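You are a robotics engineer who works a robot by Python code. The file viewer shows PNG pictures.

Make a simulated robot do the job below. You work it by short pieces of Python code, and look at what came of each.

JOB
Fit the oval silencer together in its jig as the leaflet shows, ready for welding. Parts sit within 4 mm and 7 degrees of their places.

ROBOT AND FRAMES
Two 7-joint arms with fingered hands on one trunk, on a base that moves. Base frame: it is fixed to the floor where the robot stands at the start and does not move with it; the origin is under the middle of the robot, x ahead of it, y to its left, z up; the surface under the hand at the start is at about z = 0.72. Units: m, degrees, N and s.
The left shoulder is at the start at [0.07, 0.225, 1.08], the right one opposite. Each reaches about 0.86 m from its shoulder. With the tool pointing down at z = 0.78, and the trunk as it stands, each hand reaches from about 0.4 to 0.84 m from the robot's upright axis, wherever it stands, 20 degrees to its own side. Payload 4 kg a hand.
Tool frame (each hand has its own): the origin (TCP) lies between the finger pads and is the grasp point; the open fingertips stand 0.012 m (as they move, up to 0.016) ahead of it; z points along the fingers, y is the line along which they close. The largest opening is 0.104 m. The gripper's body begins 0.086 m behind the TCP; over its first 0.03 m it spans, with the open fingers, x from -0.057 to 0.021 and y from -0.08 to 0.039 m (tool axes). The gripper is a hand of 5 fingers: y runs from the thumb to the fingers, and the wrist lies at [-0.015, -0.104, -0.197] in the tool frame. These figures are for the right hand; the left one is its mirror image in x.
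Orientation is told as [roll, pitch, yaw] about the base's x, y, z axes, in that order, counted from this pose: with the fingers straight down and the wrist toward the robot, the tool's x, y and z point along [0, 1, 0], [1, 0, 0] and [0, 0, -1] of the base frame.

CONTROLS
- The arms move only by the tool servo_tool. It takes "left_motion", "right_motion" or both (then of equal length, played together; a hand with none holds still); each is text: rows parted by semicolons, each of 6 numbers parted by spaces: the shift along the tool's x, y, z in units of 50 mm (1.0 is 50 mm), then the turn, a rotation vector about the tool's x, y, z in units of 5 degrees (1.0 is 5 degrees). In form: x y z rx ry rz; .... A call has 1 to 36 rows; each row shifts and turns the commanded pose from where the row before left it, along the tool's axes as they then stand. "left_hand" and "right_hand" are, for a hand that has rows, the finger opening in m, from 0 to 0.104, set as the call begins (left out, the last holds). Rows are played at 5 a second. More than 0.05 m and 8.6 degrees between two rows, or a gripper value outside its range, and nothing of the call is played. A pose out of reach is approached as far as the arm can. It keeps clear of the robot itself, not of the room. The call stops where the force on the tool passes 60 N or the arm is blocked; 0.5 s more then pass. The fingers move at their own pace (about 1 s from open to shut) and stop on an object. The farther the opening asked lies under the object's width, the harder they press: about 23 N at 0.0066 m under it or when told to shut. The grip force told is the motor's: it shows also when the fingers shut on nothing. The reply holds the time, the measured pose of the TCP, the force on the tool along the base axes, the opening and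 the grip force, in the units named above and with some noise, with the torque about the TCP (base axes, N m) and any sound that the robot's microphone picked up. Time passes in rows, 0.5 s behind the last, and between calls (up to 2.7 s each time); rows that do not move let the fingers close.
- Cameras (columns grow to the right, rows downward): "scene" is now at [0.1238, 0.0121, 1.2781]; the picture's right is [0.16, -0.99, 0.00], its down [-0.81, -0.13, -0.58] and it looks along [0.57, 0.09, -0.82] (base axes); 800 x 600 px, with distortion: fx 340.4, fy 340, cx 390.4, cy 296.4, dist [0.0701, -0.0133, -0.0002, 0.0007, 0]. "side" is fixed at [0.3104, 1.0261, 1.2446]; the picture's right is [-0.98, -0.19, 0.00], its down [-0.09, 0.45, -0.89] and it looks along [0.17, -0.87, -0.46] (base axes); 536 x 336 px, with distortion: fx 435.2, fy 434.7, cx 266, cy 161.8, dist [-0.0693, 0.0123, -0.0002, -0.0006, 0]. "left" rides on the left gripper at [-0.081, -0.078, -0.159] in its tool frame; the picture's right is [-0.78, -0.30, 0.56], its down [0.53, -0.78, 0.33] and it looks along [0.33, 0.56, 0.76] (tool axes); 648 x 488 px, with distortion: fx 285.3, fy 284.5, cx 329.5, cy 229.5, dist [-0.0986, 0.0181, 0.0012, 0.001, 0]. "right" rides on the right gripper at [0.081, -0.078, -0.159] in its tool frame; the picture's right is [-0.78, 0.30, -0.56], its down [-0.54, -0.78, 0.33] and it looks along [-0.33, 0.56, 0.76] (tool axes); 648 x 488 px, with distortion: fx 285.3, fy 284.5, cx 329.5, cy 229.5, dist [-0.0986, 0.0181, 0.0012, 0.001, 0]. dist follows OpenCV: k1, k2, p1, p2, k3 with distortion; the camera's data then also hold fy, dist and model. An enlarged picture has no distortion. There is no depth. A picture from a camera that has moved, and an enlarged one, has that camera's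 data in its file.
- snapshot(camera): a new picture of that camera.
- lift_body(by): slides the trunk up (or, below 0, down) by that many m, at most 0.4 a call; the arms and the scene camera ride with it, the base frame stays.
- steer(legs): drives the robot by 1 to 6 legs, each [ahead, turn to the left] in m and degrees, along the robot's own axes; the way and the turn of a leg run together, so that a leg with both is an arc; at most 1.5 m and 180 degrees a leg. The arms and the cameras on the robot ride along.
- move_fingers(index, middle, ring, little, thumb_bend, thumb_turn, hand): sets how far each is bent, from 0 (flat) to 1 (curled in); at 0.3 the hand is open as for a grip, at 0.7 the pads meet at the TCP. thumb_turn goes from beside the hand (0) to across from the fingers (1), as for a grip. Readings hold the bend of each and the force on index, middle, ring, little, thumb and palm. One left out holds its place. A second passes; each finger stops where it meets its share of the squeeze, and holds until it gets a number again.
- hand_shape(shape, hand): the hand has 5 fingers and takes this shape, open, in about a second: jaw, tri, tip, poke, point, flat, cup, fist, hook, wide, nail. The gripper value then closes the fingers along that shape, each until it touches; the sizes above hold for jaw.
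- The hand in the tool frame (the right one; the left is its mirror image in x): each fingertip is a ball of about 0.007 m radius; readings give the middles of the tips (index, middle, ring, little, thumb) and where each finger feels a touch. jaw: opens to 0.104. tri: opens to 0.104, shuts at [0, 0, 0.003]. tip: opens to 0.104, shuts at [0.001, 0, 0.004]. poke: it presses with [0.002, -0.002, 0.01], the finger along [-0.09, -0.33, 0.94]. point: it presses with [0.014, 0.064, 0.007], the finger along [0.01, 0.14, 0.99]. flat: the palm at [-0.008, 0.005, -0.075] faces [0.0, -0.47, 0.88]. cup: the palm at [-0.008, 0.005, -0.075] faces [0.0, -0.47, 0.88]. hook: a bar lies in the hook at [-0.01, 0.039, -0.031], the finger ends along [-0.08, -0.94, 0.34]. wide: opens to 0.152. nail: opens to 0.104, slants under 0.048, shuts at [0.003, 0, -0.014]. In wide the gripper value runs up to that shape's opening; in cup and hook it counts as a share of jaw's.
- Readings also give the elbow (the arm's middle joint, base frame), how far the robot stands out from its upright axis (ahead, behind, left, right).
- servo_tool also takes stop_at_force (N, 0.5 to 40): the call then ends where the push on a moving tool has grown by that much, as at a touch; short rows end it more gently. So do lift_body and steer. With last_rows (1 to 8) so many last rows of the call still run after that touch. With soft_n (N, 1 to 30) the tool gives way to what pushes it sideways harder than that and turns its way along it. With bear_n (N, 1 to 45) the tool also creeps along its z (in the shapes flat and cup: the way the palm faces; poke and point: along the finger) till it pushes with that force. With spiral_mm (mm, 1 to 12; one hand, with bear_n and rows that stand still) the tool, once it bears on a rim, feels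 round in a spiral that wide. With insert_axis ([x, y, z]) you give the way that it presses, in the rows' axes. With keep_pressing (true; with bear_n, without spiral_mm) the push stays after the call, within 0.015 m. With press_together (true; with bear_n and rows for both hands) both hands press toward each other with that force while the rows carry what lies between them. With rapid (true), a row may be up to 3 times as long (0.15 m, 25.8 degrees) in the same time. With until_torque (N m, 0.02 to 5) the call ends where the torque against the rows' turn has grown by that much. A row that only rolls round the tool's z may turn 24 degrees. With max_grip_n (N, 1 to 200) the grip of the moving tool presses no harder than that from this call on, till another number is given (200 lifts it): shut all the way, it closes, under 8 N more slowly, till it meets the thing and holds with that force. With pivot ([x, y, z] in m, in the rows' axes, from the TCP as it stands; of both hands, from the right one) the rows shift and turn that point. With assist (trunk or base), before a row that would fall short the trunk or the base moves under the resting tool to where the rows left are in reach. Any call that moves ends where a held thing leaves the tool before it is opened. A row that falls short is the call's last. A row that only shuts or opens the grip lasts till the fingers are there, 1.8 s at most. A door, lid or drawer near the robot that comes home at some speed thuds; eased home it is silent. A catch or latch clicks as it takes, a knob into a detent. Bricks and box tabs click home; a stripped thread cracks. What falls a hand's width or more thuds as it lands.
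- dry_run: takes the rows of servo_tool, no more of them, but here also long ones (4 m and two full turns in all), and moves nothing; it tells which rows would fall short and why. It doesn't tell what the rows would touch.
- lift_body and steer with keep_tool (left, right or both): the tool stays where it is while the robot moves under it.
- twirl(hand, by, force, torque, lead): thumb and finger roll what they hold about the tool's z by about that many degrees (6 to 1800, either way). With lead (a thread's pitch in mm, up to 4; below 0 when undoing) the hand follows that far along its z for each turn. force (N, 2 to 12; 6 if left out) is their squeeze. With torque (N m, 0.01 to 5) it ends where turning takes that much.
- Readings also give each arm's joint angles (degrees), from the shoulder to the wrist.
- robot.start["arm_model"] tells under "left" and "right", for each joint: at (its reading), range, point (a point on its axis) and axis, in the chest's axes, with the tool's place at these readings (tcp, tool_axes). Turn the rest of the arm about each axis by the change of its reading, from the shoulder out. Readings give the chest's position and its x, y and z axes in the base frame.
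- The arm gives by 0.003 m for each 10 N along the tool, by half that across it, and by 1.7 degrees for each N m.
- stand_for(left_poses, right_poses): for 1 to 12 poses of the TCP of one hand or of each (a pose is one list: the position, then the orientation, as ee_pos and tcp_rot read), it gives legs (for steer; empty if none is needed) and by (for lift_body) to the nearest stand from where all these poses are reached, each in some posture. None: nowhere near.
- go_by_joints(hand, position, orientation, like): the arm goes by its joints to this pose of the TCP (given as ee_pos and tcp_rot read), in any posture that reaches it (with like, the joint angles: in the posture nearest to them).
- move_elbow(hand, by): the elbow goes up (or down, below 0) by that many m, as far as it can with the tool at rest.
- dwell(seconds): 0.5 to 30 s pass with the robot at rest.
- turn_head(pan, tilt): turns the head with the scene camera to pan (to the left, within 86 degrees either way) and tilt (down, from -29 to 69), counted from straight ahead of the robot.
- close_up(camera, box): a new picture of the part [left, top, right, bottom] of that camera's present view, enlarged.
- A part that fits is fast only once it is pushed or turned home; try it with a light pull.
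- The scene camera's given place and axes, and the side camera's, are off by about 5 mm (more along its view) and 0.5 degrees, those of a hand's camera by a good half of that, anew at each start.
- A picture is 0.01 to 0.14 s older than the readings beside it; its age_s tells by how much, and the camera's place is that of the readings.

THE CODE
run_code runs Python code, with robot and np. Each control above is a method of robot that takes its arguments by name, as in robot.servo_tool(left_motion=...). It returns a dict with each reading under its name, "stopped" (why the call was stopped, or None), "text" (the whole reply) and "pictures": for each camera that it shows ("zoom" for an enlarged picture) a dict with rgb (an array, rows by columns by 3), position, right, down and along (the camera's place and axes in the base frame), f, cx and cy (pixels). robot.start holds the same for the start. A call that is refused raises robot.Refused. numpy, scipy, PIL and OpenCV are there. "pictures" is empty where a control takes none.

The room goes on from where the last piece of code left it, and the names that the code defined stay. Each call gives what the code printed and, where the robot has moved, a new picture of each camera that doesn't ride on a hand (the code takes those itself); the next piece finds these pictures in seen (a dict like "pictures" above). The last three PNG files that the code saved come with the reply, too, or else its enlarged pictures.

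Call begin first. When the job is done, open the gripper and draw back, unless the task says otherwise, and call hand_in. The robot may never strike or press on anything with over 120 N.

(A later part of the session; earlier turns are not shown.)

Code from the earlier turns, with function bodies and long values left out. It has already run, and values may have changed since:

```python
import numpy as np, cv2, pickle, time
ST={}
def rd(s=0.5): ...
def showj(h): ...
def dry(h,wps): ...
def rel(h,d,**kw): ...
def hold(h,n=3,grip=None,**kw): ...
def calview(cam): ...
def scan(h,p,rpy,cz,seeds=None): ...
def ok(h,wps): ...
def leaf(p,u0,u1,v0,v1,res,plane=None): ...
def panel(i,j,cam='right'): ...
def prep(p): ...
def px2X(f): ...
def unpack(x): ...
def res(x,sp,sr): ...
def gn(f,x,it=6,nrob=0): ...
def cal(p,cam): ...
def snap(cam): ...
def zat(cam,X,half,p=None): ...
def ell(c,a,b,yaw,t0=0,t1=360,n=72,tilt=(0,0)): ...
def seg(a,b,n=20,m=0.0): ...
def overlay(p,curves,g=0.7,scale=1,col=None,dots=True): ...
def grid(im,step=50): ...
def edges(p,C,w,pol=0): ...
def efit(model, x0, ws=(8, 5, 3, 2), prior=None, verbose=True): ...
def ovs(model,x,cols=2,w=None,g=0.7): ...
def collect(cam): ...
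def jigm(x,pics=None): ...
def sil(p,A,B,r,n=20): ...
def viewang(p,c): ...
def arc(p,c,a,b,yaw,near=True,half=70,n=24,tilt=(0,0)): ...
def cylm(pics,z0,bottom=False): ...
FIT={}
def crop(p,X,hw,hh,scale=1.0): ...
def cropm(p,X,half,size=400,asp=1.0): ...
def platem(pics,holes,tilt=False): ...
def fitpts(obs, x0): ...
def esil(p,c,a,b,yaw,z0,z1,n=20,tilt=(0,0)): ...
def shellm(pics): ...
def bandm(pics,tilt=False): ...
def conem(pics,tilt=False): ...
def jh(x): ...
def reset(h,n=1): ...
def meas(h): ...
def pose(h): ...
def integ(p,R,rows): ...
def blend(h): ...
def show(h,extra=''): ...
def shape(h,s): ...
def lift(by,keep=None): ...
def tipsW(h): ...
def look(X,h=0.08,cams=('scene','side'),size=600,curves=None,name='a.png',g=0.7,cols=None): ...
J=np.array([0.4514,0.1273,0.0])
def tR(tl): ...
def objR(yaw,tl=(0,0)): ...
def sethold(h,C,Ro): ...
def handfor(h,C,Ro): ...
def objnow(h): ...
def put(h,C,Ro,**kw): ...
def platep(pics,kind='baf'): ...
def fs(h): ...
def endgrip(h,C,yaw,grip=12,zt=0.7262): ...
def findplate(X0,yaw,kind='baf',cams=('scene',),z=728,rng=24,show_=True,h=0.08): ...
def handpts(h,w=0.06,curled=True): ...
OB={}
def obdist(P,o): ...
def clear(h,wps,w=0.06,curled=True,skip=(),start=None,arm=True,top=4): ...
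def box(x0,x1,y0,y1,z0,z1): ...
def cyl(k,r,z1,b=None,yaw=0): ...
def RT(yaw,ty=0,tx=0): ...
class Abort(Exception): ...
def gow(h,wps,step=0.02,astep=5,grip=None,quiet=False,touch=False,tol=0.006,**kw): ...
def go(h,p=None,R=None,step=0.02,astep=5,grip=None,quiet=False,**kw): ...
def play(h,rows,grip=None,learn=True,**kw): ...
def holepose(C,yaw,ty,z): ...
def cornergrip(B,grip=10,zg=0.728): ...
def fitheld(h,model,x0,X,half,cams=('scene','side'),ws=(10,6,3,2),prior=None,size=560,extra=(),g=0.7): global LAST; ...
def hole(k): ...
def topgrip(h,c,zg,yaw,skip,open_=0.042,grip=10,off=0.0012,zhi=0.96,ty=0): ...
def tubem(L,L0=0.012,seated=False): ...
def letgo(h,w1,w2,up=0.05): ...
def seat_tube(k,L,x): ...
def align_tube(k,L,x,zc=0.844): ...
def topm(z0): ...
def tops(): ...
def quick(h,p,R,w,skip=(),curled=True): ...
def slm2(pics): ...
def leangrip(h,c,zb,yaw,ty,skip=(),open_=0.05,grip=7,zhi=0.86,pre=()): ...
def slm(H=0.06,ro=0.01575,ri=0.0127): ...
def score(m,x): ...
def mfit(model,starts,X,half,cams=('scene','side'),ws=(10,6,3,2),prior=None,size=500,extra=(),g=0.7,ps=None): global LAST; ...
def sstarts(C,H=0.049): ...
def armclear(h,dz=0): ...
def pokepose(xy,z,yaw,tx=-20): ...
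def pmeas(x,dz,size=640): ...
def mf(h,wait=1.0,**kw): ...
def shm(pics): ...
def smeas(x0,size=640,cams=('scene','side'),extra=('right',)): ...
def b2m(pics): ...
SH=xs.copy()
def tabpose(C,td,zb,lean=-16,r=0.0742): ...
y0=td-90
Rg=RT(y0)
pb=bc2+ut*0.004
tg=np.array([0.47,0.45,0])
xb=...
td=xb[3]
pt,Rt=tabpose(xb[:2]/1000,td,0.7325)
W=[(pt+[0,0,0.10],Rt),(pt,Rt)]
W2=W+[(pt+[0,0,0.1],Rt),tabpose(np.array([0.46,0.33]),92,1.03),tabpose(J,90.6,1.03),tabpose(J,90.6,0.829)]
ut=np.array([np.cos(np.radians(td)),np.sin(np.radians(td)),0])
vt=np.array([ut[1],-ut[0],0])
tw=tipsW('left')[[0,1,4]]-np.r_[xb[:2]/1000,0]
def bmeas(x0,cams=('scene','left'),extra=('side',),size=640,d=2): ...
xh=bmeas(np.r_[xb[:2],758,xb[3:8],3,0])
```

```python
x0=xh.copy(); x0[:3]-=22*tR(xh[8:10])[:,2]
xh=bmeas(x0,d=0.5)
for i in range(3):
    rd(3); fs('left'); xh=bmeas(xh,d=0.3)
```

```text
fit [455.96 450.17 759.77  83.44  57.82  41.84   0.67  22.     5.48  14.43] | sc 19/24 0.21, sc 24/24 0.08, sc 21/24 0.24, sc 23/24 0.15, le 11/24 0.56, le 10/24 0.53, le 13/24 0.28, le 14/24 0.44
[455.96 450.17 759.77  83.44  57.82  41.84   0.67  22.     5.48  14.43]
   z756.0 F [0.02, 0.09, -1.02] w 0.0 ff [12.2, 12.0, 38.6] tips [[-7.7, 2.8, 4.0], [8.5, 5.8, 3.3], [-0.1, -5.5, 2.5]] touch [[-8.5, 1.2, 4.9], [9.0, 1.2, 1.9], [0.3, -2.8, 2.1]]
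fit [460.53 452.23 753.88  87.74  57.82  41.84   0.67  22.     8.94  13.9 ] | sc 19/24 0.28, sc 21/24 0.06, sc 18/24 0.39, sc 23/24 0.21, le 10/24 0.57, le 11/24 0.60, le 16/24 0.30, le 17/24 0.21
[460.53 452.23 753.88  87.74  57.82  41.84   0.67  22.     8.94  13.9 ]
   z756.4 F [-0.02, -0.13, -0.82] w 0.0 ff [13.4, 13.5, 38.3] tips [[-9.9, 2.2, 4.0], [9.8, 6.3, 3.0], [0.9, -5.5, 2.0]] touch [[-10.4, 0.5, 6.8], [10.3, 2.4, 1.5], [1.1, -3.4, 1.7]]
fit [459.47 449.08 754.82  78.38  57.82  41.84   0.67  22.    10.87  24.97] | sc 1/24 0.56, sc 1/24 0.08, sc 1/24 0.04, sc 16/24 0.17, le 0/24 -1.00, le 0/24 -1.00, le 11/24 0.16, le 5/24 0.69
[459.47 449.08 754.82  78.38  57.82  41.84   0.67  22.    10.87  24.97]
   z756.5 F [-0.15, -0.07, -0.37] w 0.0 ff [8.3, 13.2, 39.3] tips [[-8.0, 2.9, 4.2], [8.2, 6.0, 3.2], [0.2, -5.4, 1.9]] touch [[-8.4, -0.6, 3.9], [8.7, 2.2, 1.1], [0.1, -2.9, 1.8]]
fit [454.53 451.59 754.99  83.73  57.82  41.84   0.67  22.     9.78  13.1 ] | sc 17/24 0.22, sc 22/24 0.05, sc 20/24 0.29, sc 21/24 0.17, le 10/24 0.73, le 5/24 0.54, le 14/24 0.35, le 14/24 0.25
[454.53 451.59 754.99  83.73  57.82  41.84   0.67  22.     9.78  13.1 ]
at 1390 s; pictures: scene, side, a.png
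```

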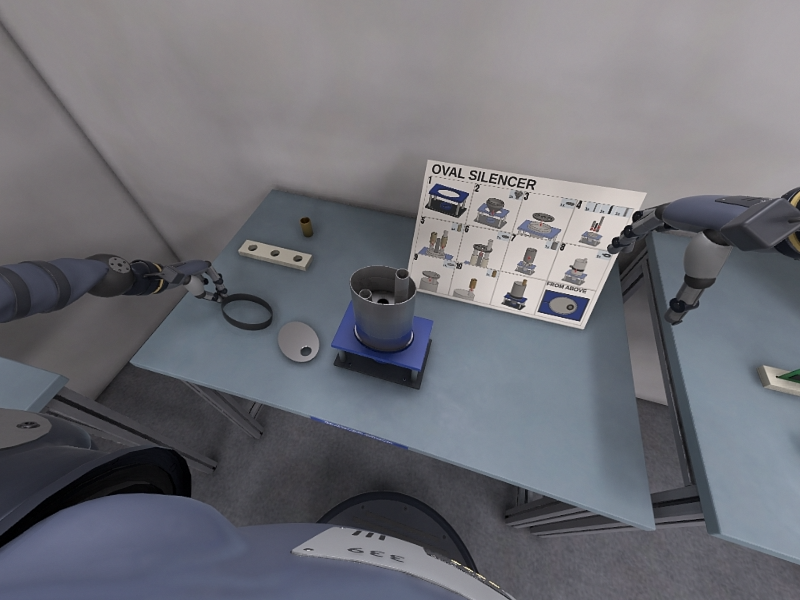

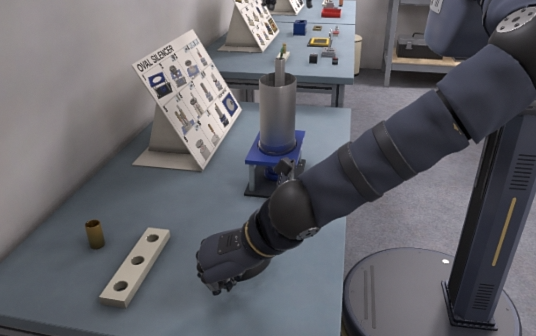

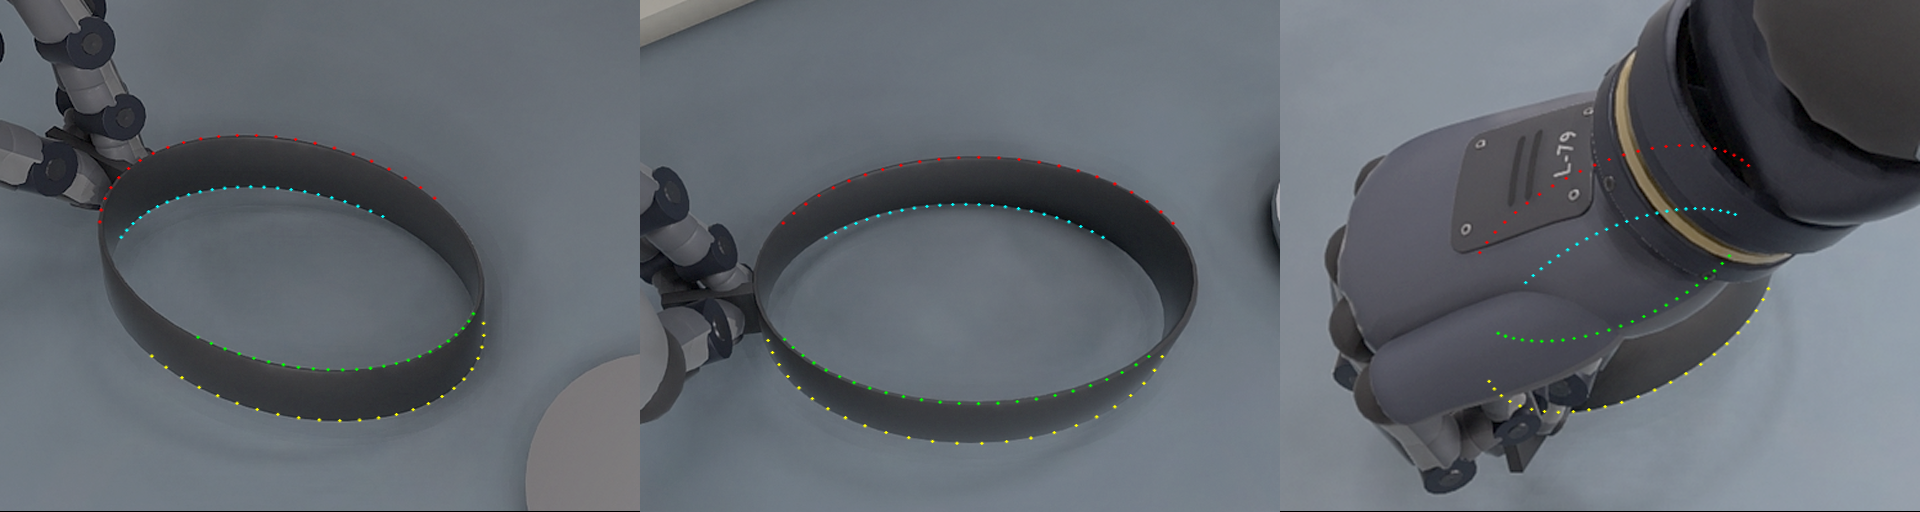

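```python
rel('left',[0,0,-0.012],step=0.002,learn=False,stop_at_force=5,touch=True); fs('left')
hold('left',4,grip=0.007); rel('left',[0,0,-0.006],step=0.002,learn=False,stop_at_force=4,touch=True); fs('left')
hold('left',4,grip=0.016,max_grip_n=3); hold('left',4,grip=0.03); fs('left')
rel('left',[0,0.003,0.04],step=0.005,stop_at_force=4); go('left',np.array([0.42,0.58,0.88]),RT(5),step=0.015)
xb=mfit(lambda ps:bandm(ps),[np.r_[460+a,450,742.4,87+b,xb[4:8]] for a,b in ((0,0),(-5,-4),(5,4),(10,8))],tg+[0,0,0.735],0.09,prior=[50,50,1,50,.01,.01,.01,.01],size=700); print(xb)
```

```text
l [464.5, 524.6, 745.6] [-16.0, 0.0, 6.5] F [-0.5, 1.0, 1.9] T [-0.08, -0.06, -0.02] w 0.0 g 22.5 e [0.4 0.3 1.6] 0.1deg
   z745.6 F [-0.15, -0.07, -0.37] w 0.0 ff [7.7, 13.7, 37.2] tips [[-8.0, 2.9, 4.2], [9.3, 4.9, 2.3], [0.2, -5.4, 1.9]] touch [[-7.9, -0.6, 2.2], [8.4, 2.8, 2.8], [0.2, -2.2, 1.6]]
l [462.8, 525.0, 738.6] [-15.8, 0.1, 6.5] F [0.4, 0.3, 2.3] T [-0.01, 0.0, 0.0] w 0.0059 g 0.0 e [-1.3  0.7  0.6] 0.2deg
   z738.6 F [-0.11, -0.17, -0.28] w 0.0059 ff [0.1, 1.1, 1.3] tips [[-7.8, 7.2, 4.8], [9.1, 9.8, 2.9], [0.5, -9.0, 2.3]] touch [None, [9.4, 3.7, 3.4], [-0.3, -3.2, 2.9]]
   z738.1 F [0.06, 0.14, 0.07] w 0.0283 ff [0.1, 0.0, 0.1] tips [[-8.3, 22.1, 3.3], [8.0, 21.7, 4.1], [0.2, -21.9, 3.7]] touch [None, [9.4, 3.7, 3.4], [-0.3, -3.2, 2.9]]
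l [463.5, 528.1, 777.7] [-15.9, 0.1, 6.5] F [-0.8, 0.3, -0.3] T [0.0, 0.0, -0.01] w 0.0283 g 0.1 e [-0.6  0.8 -0.3] 0.1deg
l [418.8, 581.8, 879.9] [-0.2, 0.1, 5.0] F [-0.8, -0.4, -0.7] T [-0.01, -0.01, -0.03] w 0.0283 g 0.0 e [-1.2  1.8 -0.1] 0.2deg
fit [453.05 453.89 742.63  82.22  57.82  41.84   0.67  22.  ] | sc 21/24 0.14, sc 19/24 0.05, sc 16/24 0.10, sc 22/24 0.11, si 10/24 0.46, si 15/24 0.50, si 19/24 0.45, si 19/24 0.34
[453.0521 453.8926 742.6265  82.2199  57.8219  41.8407   0.6693  22.0003]
at 1404 s; pictures: scene, side, a.png
```

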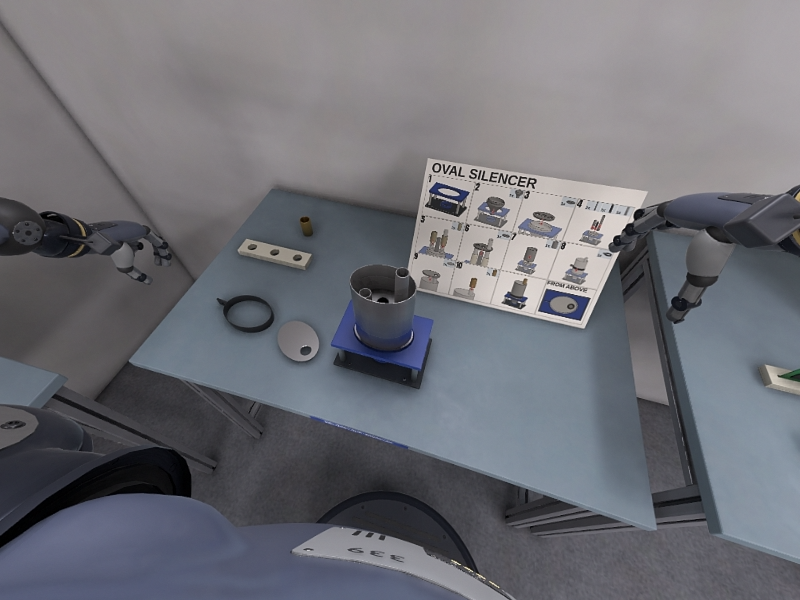

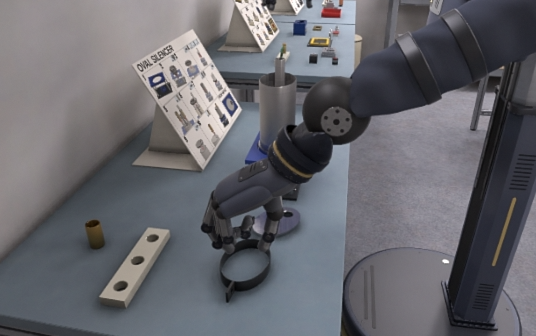

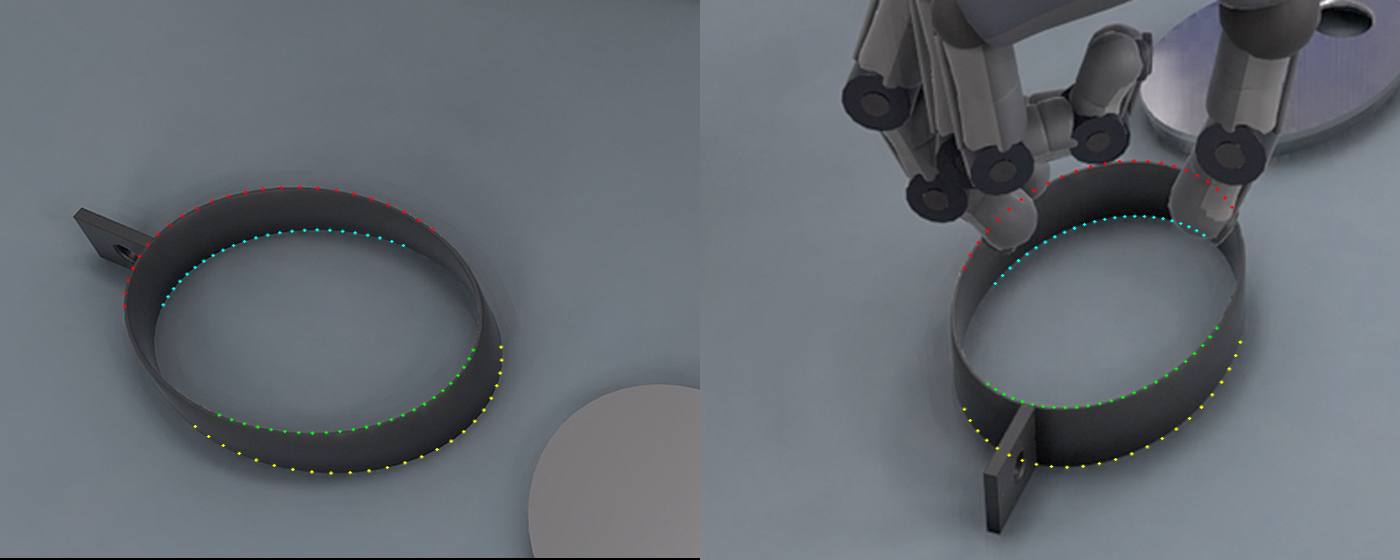

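```python
FIT['band']=xb; td=xb[3]; bc2=np.r_[xb[:2]/1000,0]; ut=np.array([np.cos(np.radians(td)),np.sin(np.radians(td)),0])
OB['band']=('cyl',xb[0]/1000,xb[1]/1000,0.059,0.043,td,0.72,0.743)
Rg=RT(td-90); pb=bc2+ut*0.004; tg=np.array([0.43,-0.115,0])
WR=[(np.array([0.47,-0.38,1.08]),RT(25))]; print(ok('right',WR),clear('right',WR,w=0.09,curled=False))
W=[(pb+[0,0,0.83],Rg),(pb+[0,0,0.737],None),(pb+[0,0,0.80],None),(np.array([0.45,0.33,1.05]),RT(-15)),(np.array([0.44,-0.09,1.05]),RT(-25)),(tg+[0,0,0.9],RT(-25)),(tg+[0,0,0.736],None)]
gow('right',WR)
print(ok('left',W),clear('left',W,w=0.1,skip=('band','table'),top=5))
print(quick('right',tg+[0,0,0.736],RT(-25),0.1,skip=('band','table')))
```

```text
clear: leaf 255mm(hand@0/14), benchR 257mm(hand@12/14), shell 262mm(hand@0/14), tL 264mm(hand@0/14)
True 0.25536036818919566
r [469.9, -380.8, 1081.6] [-0.2, 0.0, 25.0] F [0.7, -0.3, 0.1] T [-0.01, -0.02, 0.01] w 0.0935 g 0.1 e [-0.1 -0.8  1.6] 0.2deg
clear: shell 26mm(arm@89/93), tL 37mm(arm@86/93), jig 90mm(hand@92/93), rack 92mm(hand@17/93), cap 94mm(hand@17/93)
True 0.02560496345211373
shell 57 m29
at 1407 s; pictures: scene, side
```

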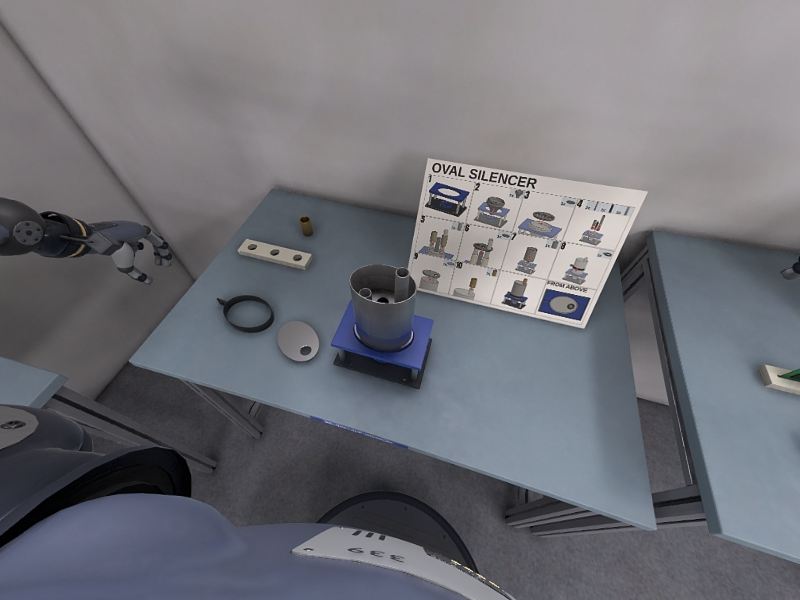

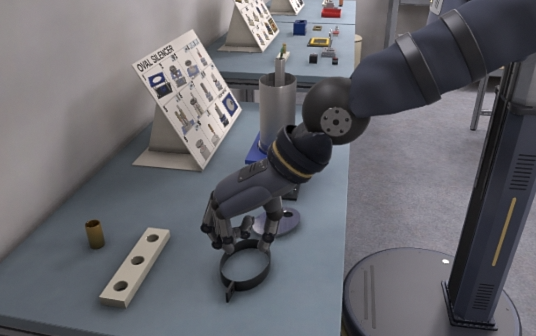

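```python
for t,yw_ in (([0.38,-0.08],-15),([0.38,-0.10],-25),([0.40,-0.08],-5),([0.40,-0.10],-15),([0.36,-0.10],-25)):
    tg=np.r_[t,0]
    W=[(np.array([0.45,0.33,1.05]),RT(-15)),(np.array([0.43,-0.08,1.05]),RT(yw_)),(tg+[0,0,0.9],RT(yw_)),(tg+[0,0,0.736],None)]
    print(t,yw_,ok('left',W)); clear('left',W,w=0.1,skip=('band','table'),top=3)
    W=[(tg+[0,0,0.9],RT(yw_)),(tg+[0,0,0.736],None),(tg+[0,0,1.05],None),(J+[0,0,1.05],RT(0))]
    print('   right',dry('right',W).split('\n')[0][:150],quick('right',tg+[0,0,0.736],RT(yw_),0.1,skip=('band','table')))
```

```text
[0.38, -0.08] -15 True
clear: shell 55mm(arm@65/72), jig 56mm(hand@69/72), tL 61mm(hand@36/72)
   right every row is in reach shell 91 m28
[0.38, -0.1] -25 True
clear: shell 47mm(arm@65/72), tL 60mm(hand@35/72), jig 78mm(hand@69/72)
   right every row is in reach shell 80 m28
[0.4, -0.08] -5 True
clear: shell 37mm(arm@68/72), jig 54mm(hand@71/72), tL 57mm(arm@65/72)
   right every row is in reach jig 88 m29
[0.4, -0.1] -15 True
clear: shell 41mm(arm@68/72), tL 53mm(arm@65/72), jig 76mm(hand@69/72)
   right every row is in reach shell 85 m28
[0.36, -0.1] -25 True
clear: shell 53mm(arm@68/73), tL 60mm(hand@35/73), jig 79mm(hand@70/73)
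   right right hand would fall short: row 2, 3 (row 2: joint 4 at its end (1 is at the shoulder); short by 0.04 m and 6.0 degrees; another posture of the arm r shell 96 m26
at 1407 s; pictures: scene, side
```

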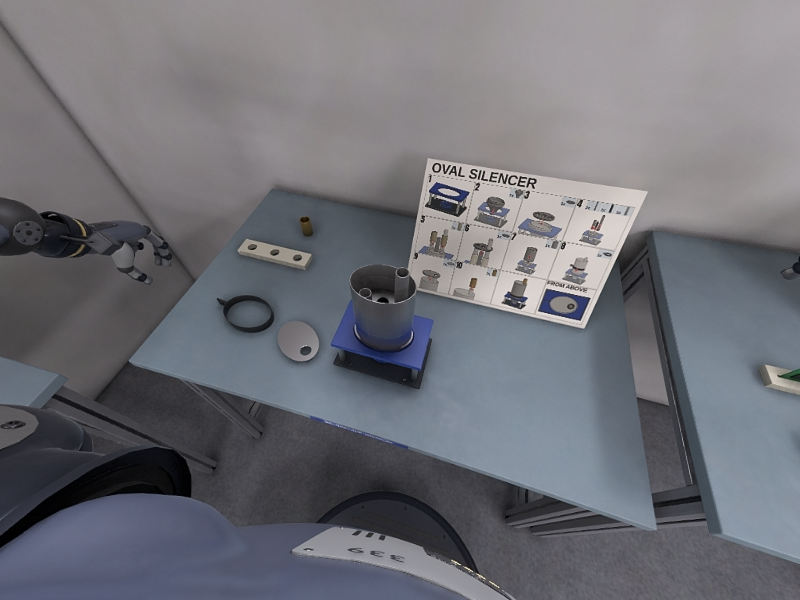

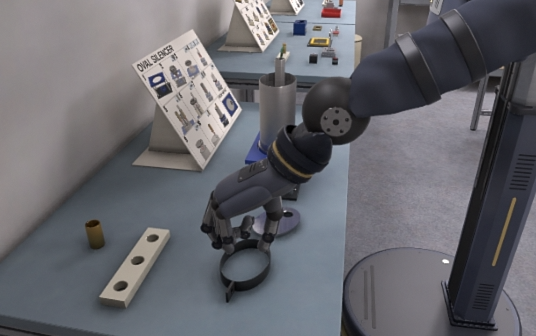

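```python
tg=np.array([0.38,-0.085,0]); RD=RT(-15)
hold('left',4,grip=0.1,max_grip_n=3)
go('left',pb+[0,0,0.83],Rg,step=0.015); go('left',pb+[0,0,0.765],Rg,step=0.008,stop_at_force=4)
go('left',pb+[0,0,0.7375],Rg,step=0.004,stop_at_force=3)
hold('left',4,grip=0.092); hold('left',8,grip=0.06,max_grip_n=12); rd(); fs('left')
rel('left',[0,0,0.006],step=0.002); rd(); fs('left'); assert ST['left_grip_width']>0.075
rel('left',[0,0,0.05],step=0.008); OB.pop('band')
gow('left',[(np.array([0.45,0.35,1.05]),RD)],step=0.015); fs('left'); showj('left'); assert ST['left_grip_width']>0.075
gow('left',[(np.array([0.42,-0.085,1.05]),RD)],step=0.015); showj('left'); armclear('left')
go('left',tg+[0,0,0.92],RD,step=0.01,stop_at_force=5); showj('left'); armclear('left'); armclear('left',-0.185)
```

```text
l [453.9, 457.5, 829.9] [0.0, 0.3, -7.5] F [-0.7, 0.0, 0.4] T [-0.01, 0.0, 0.01] w 0.0966 g 0.1 e [ 0.3 -0.4 -0.1] 0.4deg
l [452.9, 457.5, 764.6] [-0.1, 0.3, -7.7] F [0.4, 0.2, 1.0] T [0.01, -0.01, 0.0] w 0.0966 g 0.0 e [-0.7 -0.4 -0.4] 0.3deg
l [453.8, 456.9, 737.9] [-0.1, 0.3, -7.7] F [0.4, -0.2, 0.2] T [0.01, 0.03, 0.02] w 0.0966 g 0.0 e [ 0.2 -1.   0.4] 0.3deg
   z738.0 F [0.27, -0.15, 0.05] w 0.0853 ff [5.2, 4.6, 9.6] tips [[-8.8, 46.7, 4.3], [8.2, 47.0, 3.6], [0.4, -48.0, 4.0]] touch [[-7.6, 42.3, 3.8], [8.4, 41.4, 4.0], [-1.1, -42.0, 0.2]]
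l [453.0, 456.3, 742.6] [-0.1, 0.3, -7.5] F [-0.4, -0.3, -1.0] T [0.02, -0.02, 0.0] w 0.0853 g 12.0 e [-0.6 -1.4 -0.9] 0.4deg
   z743.1 F [-0.16, 0.07, -1.43] w 0.0853 ff [5.3, 4.5, 9.6] tips [[-8.8, 46.7, 4.3], [8.2, 47.0, 3.6], [-1.5, -48.0, 4.4]] touch [[-7.3, 41.3, 3.4], [8.6, 41.9, 4.3], [-0.5, -42.5, 0.4]]
l [453.0, 458.2, 792.7] [0.0, 0.3, -7.5] F [-0.1, -0.1, -1.4] T [-0.02, 0.01, 0.01] w 0.0853 g 12.1 e [-0.6  0.6 -0.8] 0.3deg
l [449.5, 350.1, 1047.6] [0.0, -0.1, -15.0] F [-0.2, 0.5, -1.2] T [0.0, 0.0, 0.0] w 0.0846 g 12.4 e [-0.5  0.1 -2.4] 0.1deg
   z1047.6 F [-0.16, 0.07, -1.43] w 0.0846 ff [5.0, 4.9, 9.8] tips [[-7.4, 46.5, 4.0], [8.9, 46.2, 3.8], [0.3, -47.6, 4.0]] touch [[-8.5, 41.0, 4.1], [9.6, 41.1, 4.3], [-1.4, -42.5, -0.4]]
left q [55.0, 89.7, -46.0, 125.3, 81.2, -62.9, 23.5] elbow [0.0894, 0.5548, 1.2045] chest [0.0003, -0.0006, 1.2004]
l [418.7, -85.3, 1049.4] [-0.1, 0.1, -15.3] F [-0.1, -0.1, -0.4] T [-0.03, 0.03, -0.02] w 0.0845 g 12.0 e [-1.3 -0.3 -0.6] 0.3deg
left q [91.4, 8.9, -83.2, 116.9, 57.2, -96.2, 89.0] elbow [0.397, 0.258, 1.2163] chest [0.0, -0.0006, 1.2044]
arm [('tL', 179), ('shell', 197)]
l [378.6, -86.1, 920.0] [-0.1, 0.0, -15.3] F [1.2, -0.8, -0.8] T [-0.03, -0.02, -0.03] w 0.0846 g 12.3 e [-1.4 -1.1  0. ] 0.3deg
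left q [78.7, 7.2, -98.6, 120.6, 38.6, -93.3, 99.1] elbow [0.3926, 0.2476, 1.1359] chest [0.0002, -0.0008, 1.2045]
arm [('tL', 99), ('shell', 112)]
arm [('shell', -7), ('tL', 39)]
at 1442 s; pictures: scene, side
```

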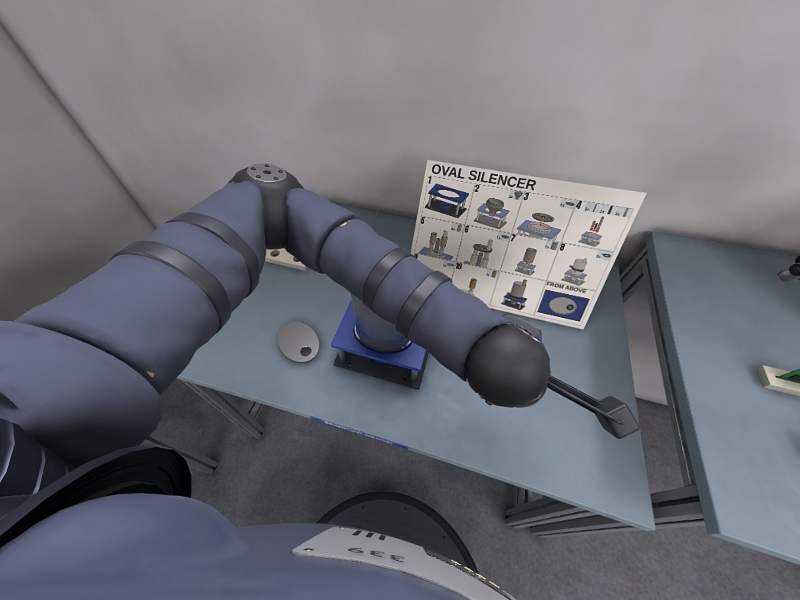

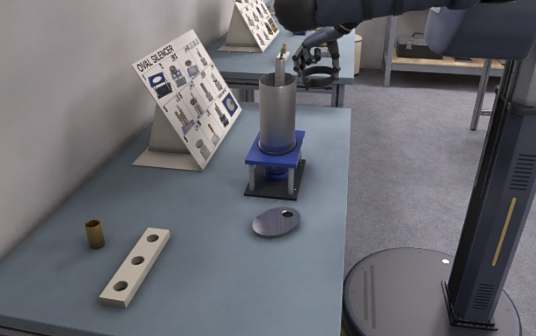

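```python
for z in (0.88,0.84,0.80,0.77,0.748):
    go('left',tg+[0,0,z],RD,step=0.008,stop_at_force=4); showj('left'); d=armclear('left')
    if d<0.045: break
```

```text
l [378.8, -85.8, 879.8] [0.0, 0.0, -15.3] F [-0.3, 0.2, -0.9] T [0.0, 0.03, 0.02] w 0.0846 g 11.8 e [-1.2 -0.8 -0.2] 0.3deg
left q [75.3, 7.1, -103.3, 117.9, 33.3, -90.1, 100.2] elbow [0.3864, 0.2464, 1.118] chest [0.0002, -0.0008, 1.2047]
arm [('tL', 81), ('shell', 91)]
l [378.2, -85.1, 840.5] [-0.1, 0.0, -15.3] F [0.0, 0.4, -1.5] T [-0.02, -0.01, 0.04] w 0.0846 g 12.0 e [-1.8 -0.1  0.5] 0.3deg
left q [71.2, 7.1, -107.0, 114.5, 27.9, -87.0, 100.8] elbow [0.382, 0.2448, 1.0943] chest [0.0002, -0.0007, 1.2047]
arm [('tL', 64), ('shell', 66)]
l [378.9, -85.2, 799.8] [0.0, 0.0, -15.3] F [-0.8, 1.0, -1.6] T [-0.01, -0.02, 0.0] w 0.0834 g 12.3 e [-1.1 -0.2 -0.2] 0.3deg
left q [68.0, 6.7, -110.6, 110.4, 23.7, -83.5, 102.0] elbow [0.3744, 0.2442, 1.0739] chest [0.0002, -0.0006, 1.2029]
arm [('shell', 47), ('tL', 56)]
l [379.0, -85.1, 770.2] [-0.1, 0.0, -15.3] F [-0.6, -0.4, -1.7] T [-0.03, -0.01, 0.01] w 0.0834 g 12.6 e [-1.  -0.1  0.2] 0.3deg
left q [65.2, 6.2, -113.2, 106.4, 20.2, -80.4, 102.9] elbow [0.3646, 0.2425, 1.057] chest [0.0001, -0.0006, 1.2051]
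arm [('shell', 37), ('tL', 56)]
at 1450 s; pictures: scene, side
```

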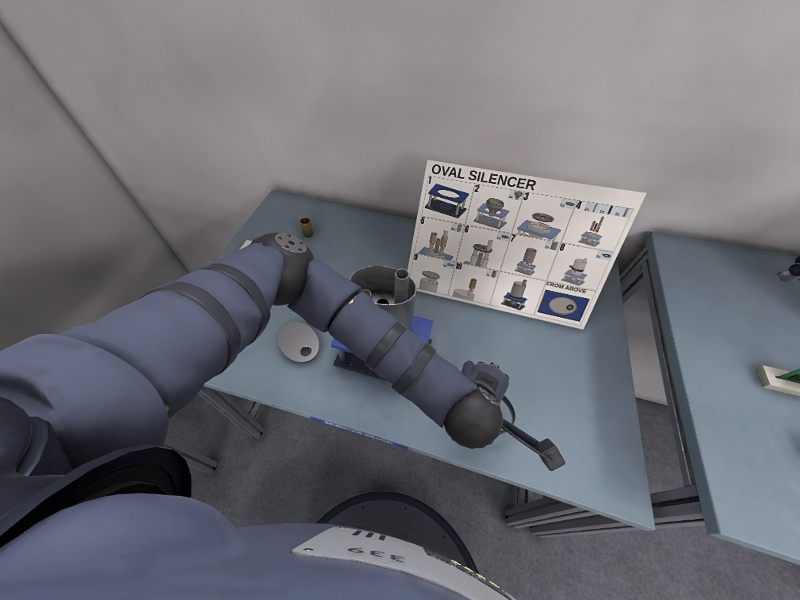

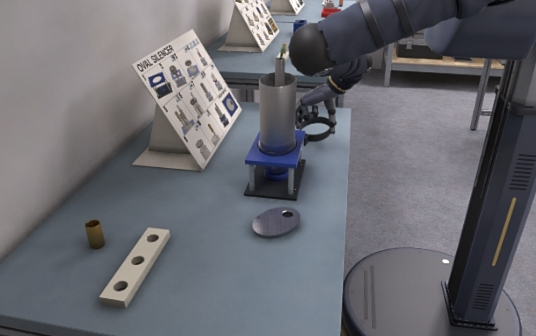

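```python
go('left',tg+[0,0,0.748],RD,step=0.005,stop_at_force=3); d=armclear('left'); assert d>0.022
go('left',tg+[0,0,0.733],RD,step=0.0015,stop_at_force=2.0,touch=True); rd(); fs('left'); armclear('left')
letgo('left',0.09,0.1,0.05); armclear('left')
go('left',tg+[0,0,0.92],RD,step=0.012); gow('left',[(np.array([0.42,-0.085,1.06]),RD),(np.array([0.45,0.35,1.06]),RD),(np.array([0.36,0.54,0.92]),RT(10))],step=0.02); showj('left')
xb=mfit(lambda ps:bandm(ps),[np.r_[379+a,-89+a,742.4,75+b,xb[4:8]] for a,b in ((0,0),(-3,-3),(3,3))],tg+[0,0,0.735],0.09,prior=[50,50,1,50,.01,.01,.01,.01],size=700); print(xb)
xs=smeas(SH,extra=())
```

```text
l [378.9, -84.7, 747.9] [-0.1, 0.0, -15.3] F [0.1, 0.4, -1.0] T [-0.02, -0.01, 0.01] w 0.084 g 12.0 e [-1.1  0.3 -0.1] 0.3deg
arm [('shell', 31), ('tL', 55)]
STOPPED stopped in row 10 (left hand): the force on the tool changed by as much as was asked; the 
l [379.0, -85.4, 737.6] [0.0, 0.0, -15.3] F [0.1, -0.1, -0.7] T [0.01, -0.02, 0.0] w 0.0839 g 11.9 e [-1.  -0.4  4.6] 0.3deg
   z737.8 F [0.29, -0.06, -0.67] w 0.0839 ff [5.0, 4.8, 9.6] tips [[-8.5, 47.0, 3.9], [7.7, 45.6, 4.0], [-0.6, -48.1, 3.9]] touch [[-8.7, 42.2, 4.3], [8.4, 42.2, 4.2], [-1.5, -41.9, 0.7]]
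arm [('shell', 28), ('tL', 55)]
l [380.4, -86.5, 788.1] [-0.1, 0.0, -15.3] F [-1.0, 0.0, 1.0] T [0.0, -0.04, 0.03] w 0.0954 g 0.1 e [ 0.4 -1.5  0.5] 0.3deg
arm [('shell', 41), ('tL', 54)]
l [378.9, -84.9, 919.5] [0.0, 0.0, -15.3] F [-0.2, -0.3, -0.5] T [-0.02, -0.01, 0.03] w 0.0954 g 0.2 e [-1.1  0.1 -0.5] 0.3deg
l [360.1, 540.4, 918.8] [-0.3, 0.0, 9.9] F [0.2, -0.4, -0.5] T [0.01, -0.03, 0.01] w 0.0954 g 0.0 e [ 0.1  0.4 -1.2] 0.3deg
left q [71.5, 112.4, -94.8, 115.8, 71.7, -31.9, 23.8] elbow [-0.0333, 0.5347, 1.2347] chest [-0.0004, -0.0008, 1.2033]
fit [377.12 -87.21 742.14  74.82  57.82  41.84   0.31  22.  ] | sc 16/24 0.45, sc 24/24 0.09, sc 19/24 0.44, sc 18/24 0.37, si 0/24 -1.00, si 2/24 1.57, si 1/24 0.03, si 4/24 0.45
[377.1183 -87.2086 742.1367  74.8181  57.8226  41.8386   0.31    22.0002]
fit [451.12 126.91 966.56 -89.39   0.04  -0.02] | sc 12/24 0.17, sc 22/24 0.17, sc 18/24 0.25, sc 22/26 0.22, sc 21/26 0.11, si 11/24 0.47, si 23/24 0.31, si 3/24 0.41, si 10/26 0.57, si 19/26 0.47
top [451.12 126.91 966.56 -89.39   0.04  -0.02] bottom [451.17 127.02 816.56]
at 1480 s; pictures: scene, side, a.png
```

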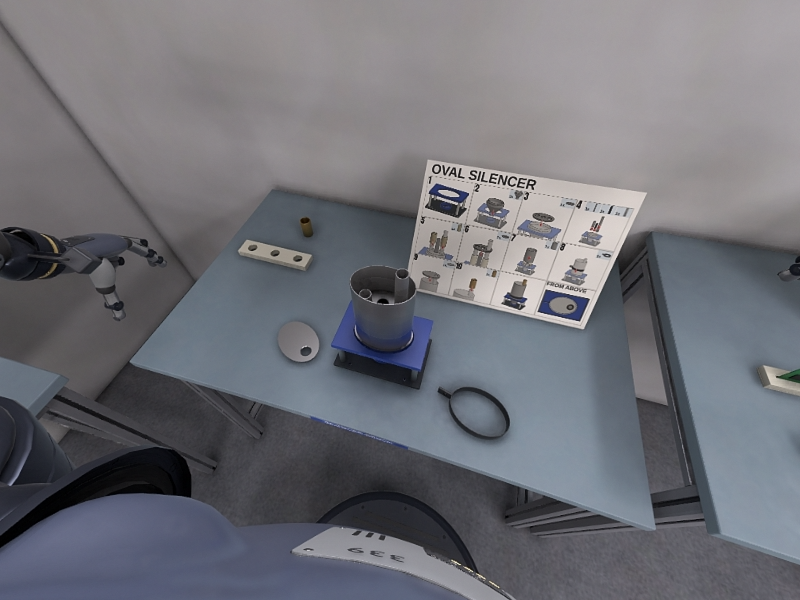

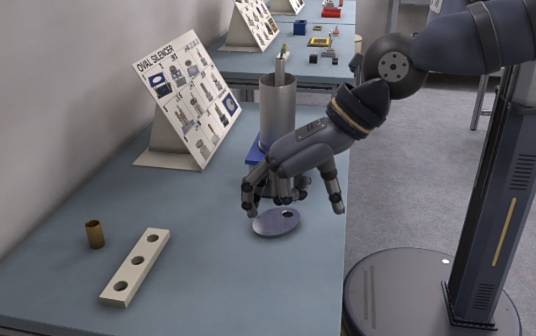

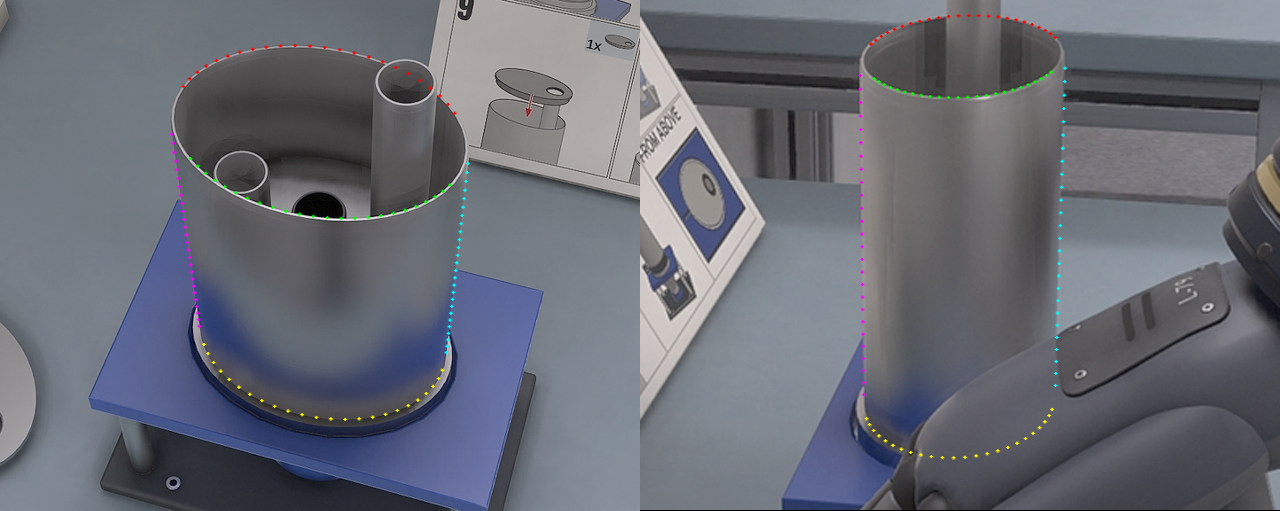

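```python
FIT['band']=xb=np.r_[xb[:4],57.82,41.84,0.67,22.0]; td=xb[3]; bc2=np.r_[xb[:2]/1000,0]; ut=np.array([np.cos(np.radians(td)),np.sin(np.radians(td)),0])
CS=np.array([0.4511,0.1270,0])
go('left',np.array([0.30,0.58,0.83]),RT(20))
a=tabpose(CS,90.6,0.938,-62,0.071); b=tabpose(CS,90.6,0.829,-42,0.071)
W=[(np.array([0.42,0.45,0.95]),RT(5,-30)),(a[0]+[0,0.10,0.0],a[1]),a,b]
print(ok('left',W)); clear('left',W,w=0.02,top=5)
Rg=RT(td-90); pb=bc2+ut*0.0015
W=[(np.array([0.43,-0.2,1.0]),RT(5)),(pb+[0,0,0.85],Rg),(pb+[0,0,0.737],None),(pb+[0,0,0.9],None),(np.array([0.44,-0.06,1.04]),RT(0)),(CS+[0,0,1.04],RT(0.6)),(CS+[0,0,0.94],None)]
print(ok('right',W)); clear('right',W[:-1],w=0.1,curled=False,skip=('table',))
hold('right',2,max_grip_n=12); mf('right',wait=1,index=0.31,middle=0.31,thumb_bend=0.31)
gow('right',W[:2],step=0.015); showj('right'); go('right',pb+[0,0,0.765],Rg,step=0.008,stop_at_force=4); showj('right'); armclear('right')
go('right',pb+[0,0,0.7365],Rg,step=0.004,stop_at_force=3)
mf('right',wait=0.7,index=0.36); mf('right',wait=0.7,middle=0.355,thumb_bend=0.355)
mf('right',wait=2,index=0.52,middle=0.52,thumb_bend=0.52); fs('right')
rel('right',[0,0,0.006],step=0.002); rd(); fs('right'); rel('right',[0,0,0.02],step=0.005); rd(1); fs('right')
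xh=bmeas(np.r_[xb[:2],768,xb[3:8],0,0],cams=('scene','right'),d=0.7)
```

```text
l [298.4, 581.1, 828.8] [0.0, 0.0, 19.9] F [0.1, -0.2, -0.3] T [-0.03, 0.02, 0.02] w 0.0954 g 0.0 e [-1.6  1.1 -1.2] 0.1deg
True
clear: jig 16mm(hand@41/42), shell 17mm(hand@41/42), cone 21mm(hand@41/42), cap 86mm(hand@41/42), tL 91mm(hand@41/42)
True
clear: tL 54mm(hand@70/72), shell 75mm(hand@71/72), jig 97mm(hand@36/72), cone 119mm(cam@36/72)
fingers [0.34, 0.31, 0.25, 0.26, 0.31, 0.98] ff [0.0, 0.0, 0.0, 0.0, 0.0, 0.1] g 0.0 [[6.3, 53.6, 3.5], [-11.0, 57.7, 5.0], [-29.0, 65.7, -2.5], [-44.2, 60.2, -21.2], [-1.2, -58.8, 1.7]]
r [377.9, -85.7, 850.1] [-0.1, -0.2, -15.1] F [0.2, 0.1, -0.4] T [0.0, 0.01, 0.06] w 0.0978 g 0.1 e [0.4 0.1 0.1] 0.2deg
right q [60.4, 31.3, -97.9, 131.8, 21.8, -106.4, 112.4] elbow [0.3242, -0.3784, 1.0586] chest [-0.0004, -0.0006, 1.2037]
r [377.0, -87.1, 765.5] [-0.1, -0.2, -15.1] F [-0.1, 0.3, 0.2] T [-0.02, 0.0, 0.0] w 0.0978 g 0.0 e [-0.5 -1.3  0.5] 0.2deg
right q [54.0, 30.2, -105.0, 121.0, 12.0, -96.5, 114.9] elbow [0.305, -0.3755, 1.0259] chest [-0.0004, -0.0006, 1.203]
arm [('benchR', 140), ('shell', 162)]
r [376.2, -85.1, 735.5] [-0.1, -0.2, -15.0] F [0.1, 0.3, 0.3] T [-0.01, -0.01, -0.02] w 0.0978 g 0.0 e [-1.3  0.7 -1. ] 0.3deg
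fingers [0.34, 0.31, 0.25, 0.26, 0.31, 0.98] ff [0.0, 0.0, 0.1, 0.1, 0.1, 0.0] g 0.1 [[6.3, 53.6, 3.5], [-11.0, 57.7, 5.0], [-29.0, 65.7, -2.5], [-44.2, 60.2, -21.2], [-1.2, -58.8, 1.7]]
fingers [0.34, 0.35, 0.25, 0.26, 0.36, 0.98] ff [0.0, 0.0, 0.0, 0.1, 0.0, 0.0] g 0.1 [[6.3, 53.6, 3.5], [-11.2, 53.0, 4.6], [-29.0, 65.7, -2.5], [-44.2, 60.2, -21.2], [0.4, -53.7, 3.3]]
fingers [0.37, 0.39, 0.25, 0.26, 0.46, 0.97] ff [5.2, 5.0, 0.0, 0.0, 10.2, 0.0] g 10.3 [[6.7, 49.3, 5.1], [-12.2, 48.2, 3.5], [-29.0, 65.7, -2.5], [-44.2, 60.2, -21.2], [2.5, -46.0, 3.3]]
   z735.6 F [0.19, 0.09, 0.06] w 0.0798 ff [5.2, 5.0, 10.2] tips [[6.7, 49.3, 5.1], [-12.2, 48.2, 3.5], [2.5, -46.0, 3.3]] touch [[6.5, 44.0, -2.9], [-11.0, 42.9, 3.9], [2.0, -41.3, 0.5]]
r [376.6, -86.0, 741.4] [-0.1, -0.2, -15.1] F [-0.6, -0.2, -1.3] T [-0.04, -0.02, 0.0] w 0.0798 g 10.5 e [-0.6 -0.4 -0.9] 0.2deg
   z741.6 F [-0.44, -0.1, -1.09] w 0.0798 ff [5.1, 5.0, 10.1] tips [[6.7, 49.3, 5.1], [-12.2, 48.2, 3.5], [2.5, -46.0, 3.3]] touch [[7.3, 43.5, -3.6], [-10.4, 43.1, 3.9], [2.3, -40.7, -0.2]]
r [378.4, -86.0, 763.8] [-0.1, -0.2, -15.1] F [0.2, 0.4, -1.5] T [0.01, 0.01, 0.01] w 0.0798 g 10.3 e [ 1.3 -0.3  1.7] 0.2deg
   z763.8 F [-0.03, -0.12, -1.11] w 0.0798 ff [5.2, 5.0, 10.3] tips [[6.7, 49.3, 5.1], [-12.2, 48.2, 3.5], [2.5, -46.0, 3.3]] touch [[6.9, 43.7, -3.2], [-11.3, 42.7, 3.8], [2.7, -40.9, 1.0]]
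fit [379.1  -86.79 767.77  74.76  57.82  41.84   0.67  22.     0.75  -0.26] | sc 6/24 0.49, sc 5/24 0.44, sc 7/24 0.51, sc 8/24 0.20, ri 10/24 0.39, ri 13/24 0.10, ri 12/24 0.27, ri 15/24 0.18
[379.1  -86.79 767.77  74.76  57.82  41.84   0.67  22.     0.75  -0.26]
at 1508 s; pictures: scene, side, a.png
```

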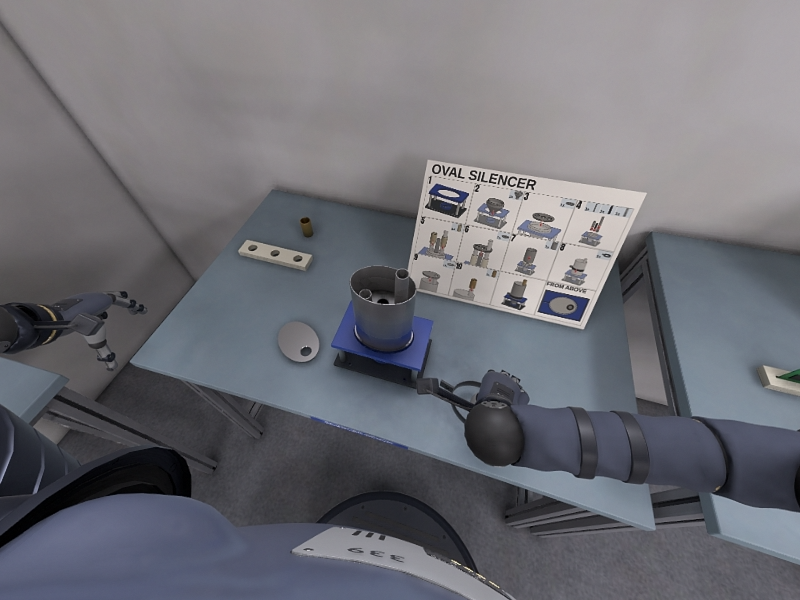

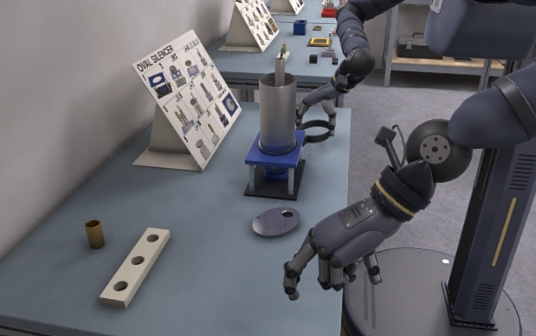

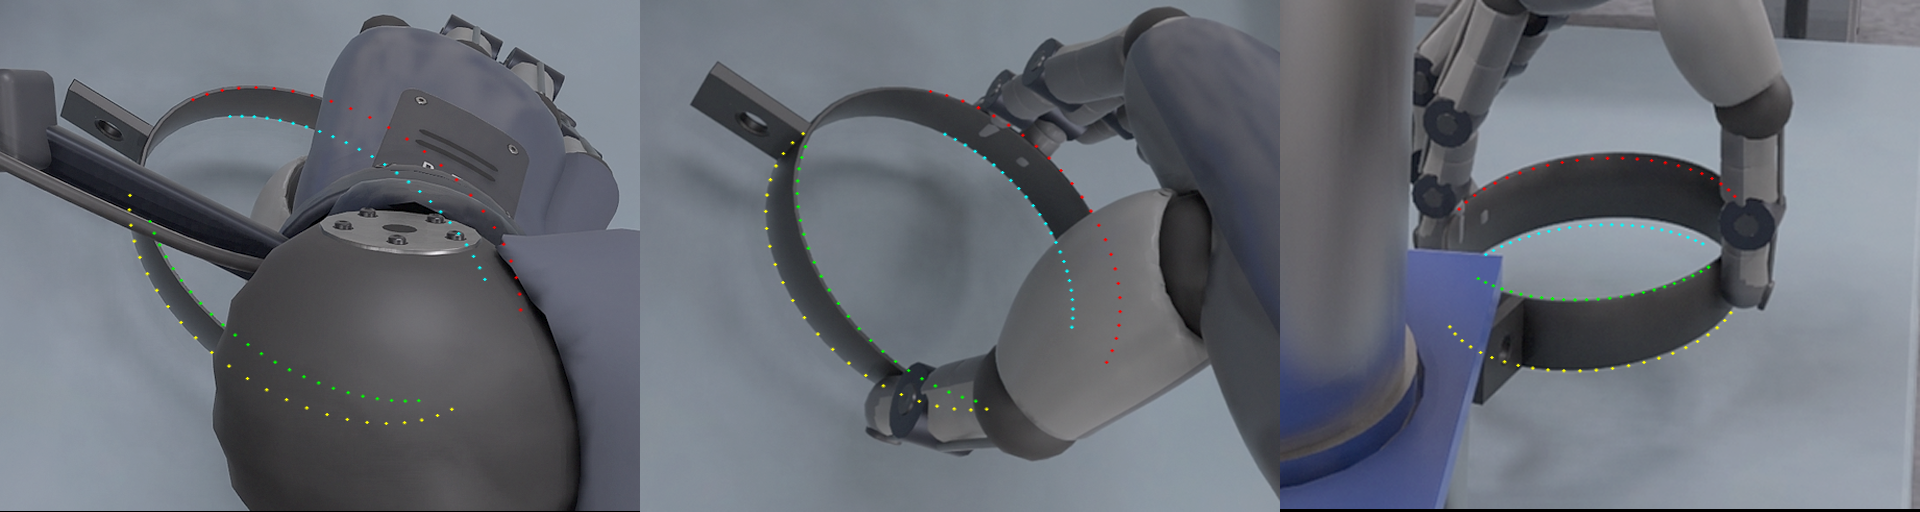

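```python
sethold('right',xh[:3]/1000,objR(xh[3],(0,0)))
Rw=objR(90.6)
W=[handfor('right',np.array([0.40,-0.09,0.90]),objR(80)),handfor('right',np.array([0.44,-0.07,1.05]),Rw),handfor('right',CS+[0,0,1.05],Rw)]
print(ok('right',W)); gow('right',W,step=0.012,astep=3); showj('right'); fs('right')
C,Ro=objnow('right'); xh=bmeas(np.r_[C*1000,90.6,xb[4:8],0,0],cams=('scene','side'),extra=('right',),d=0.7)
sethold('right',xh[:3]/1000,objR(xh[3],xh[8:10]))
put('right',CS+[0,0,0.9985],Rw,step=0.005,stop_at_force=3); rd(); showj('right')
C,Ro=objnow('right'); xh=bmeas(np.r_[C*1000,90.6,xb[4:8],0,0],cams=('scene','side'),extra=('right',),d=0.7)
```

```text
in hand [-0.6  2.  -5.4]
True
r [451.7, 126.3, 1043.1] [0.2, -0.2, 0.4] F [0.7, -0.6, -1.1] T [0.01, -0.01, 0.0] w 0.0798 g 10.3 e [ 2.6 -1.2 -1.5] 0.4deg
right q [91.5, -1.5, -87.3, 101.9, 55.4, -99.5, 99.1] elbow [0.3985, -0.198, 1.2283] chest [0.0002, 0.0007, 1.2176]
   z1043.1 F [-0.03, -0.12, -1.11] w 0.0798 ff [5.1, 5.0, 10.1] tips [[6.7, 49.3, 5.1], [-12.2, 48.2, 3.5], [2.5, -46.0, 3.3]] touch [[7.2, 43.7, -1.5], [-11.1, 42.8, 4.0], [1.7, -40.7, 0.1]]
fit [ 453.02  126.25 1049.17   87.85   57.82   41.84    0.67   22.     -1.07    0.12] | sc 14/24 0.07, sc 18/24 0.11, sc 15/24 0.44, sc 16/24 0.10, si 20/24 0.38, si 18/24 0.21, si 13/24 0.41, si 17/24 0.39
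[ 453.02  126.25 1049.17   87.85   57.82   41.84    0.67   22.     -1.07    0.12]
in hand [-1.2  3.4 -4.9]
r [448.3, 126.8, 992.4] [1.3, -0.2, 3.2] F [0.3, 0.2, -1.1] T [-0.04, -0.01, 0.0] w 0.0798 g 10.5 e [ 0.7 -1.3 -1.2] 0.3deg
right q [86.8, -0.2, -92.6, 103.4, 49.5, -94.0, 100.4] elbow [0.3985, -0.205, 1.1985] chest [-0.001, 0.0, 1.2195]
fit [450.06 126.86 997.84  90.22  57.82  41.84   0.67  22.    -0.14   0.15] | sc 0/24 1.10, sc 19/24 0.16, sc 11/24 0.32, sc 3/24 0.38, si 12/24 0.40, si 16/24 0.37, si 16/24 0.35, si 14/24 0.37
[450.06 126.86 997.84  90.22  57.82  41.84   0.67  22.    -0.14   0.15]
at 1523 s; pictures: scene, side, a.png
```

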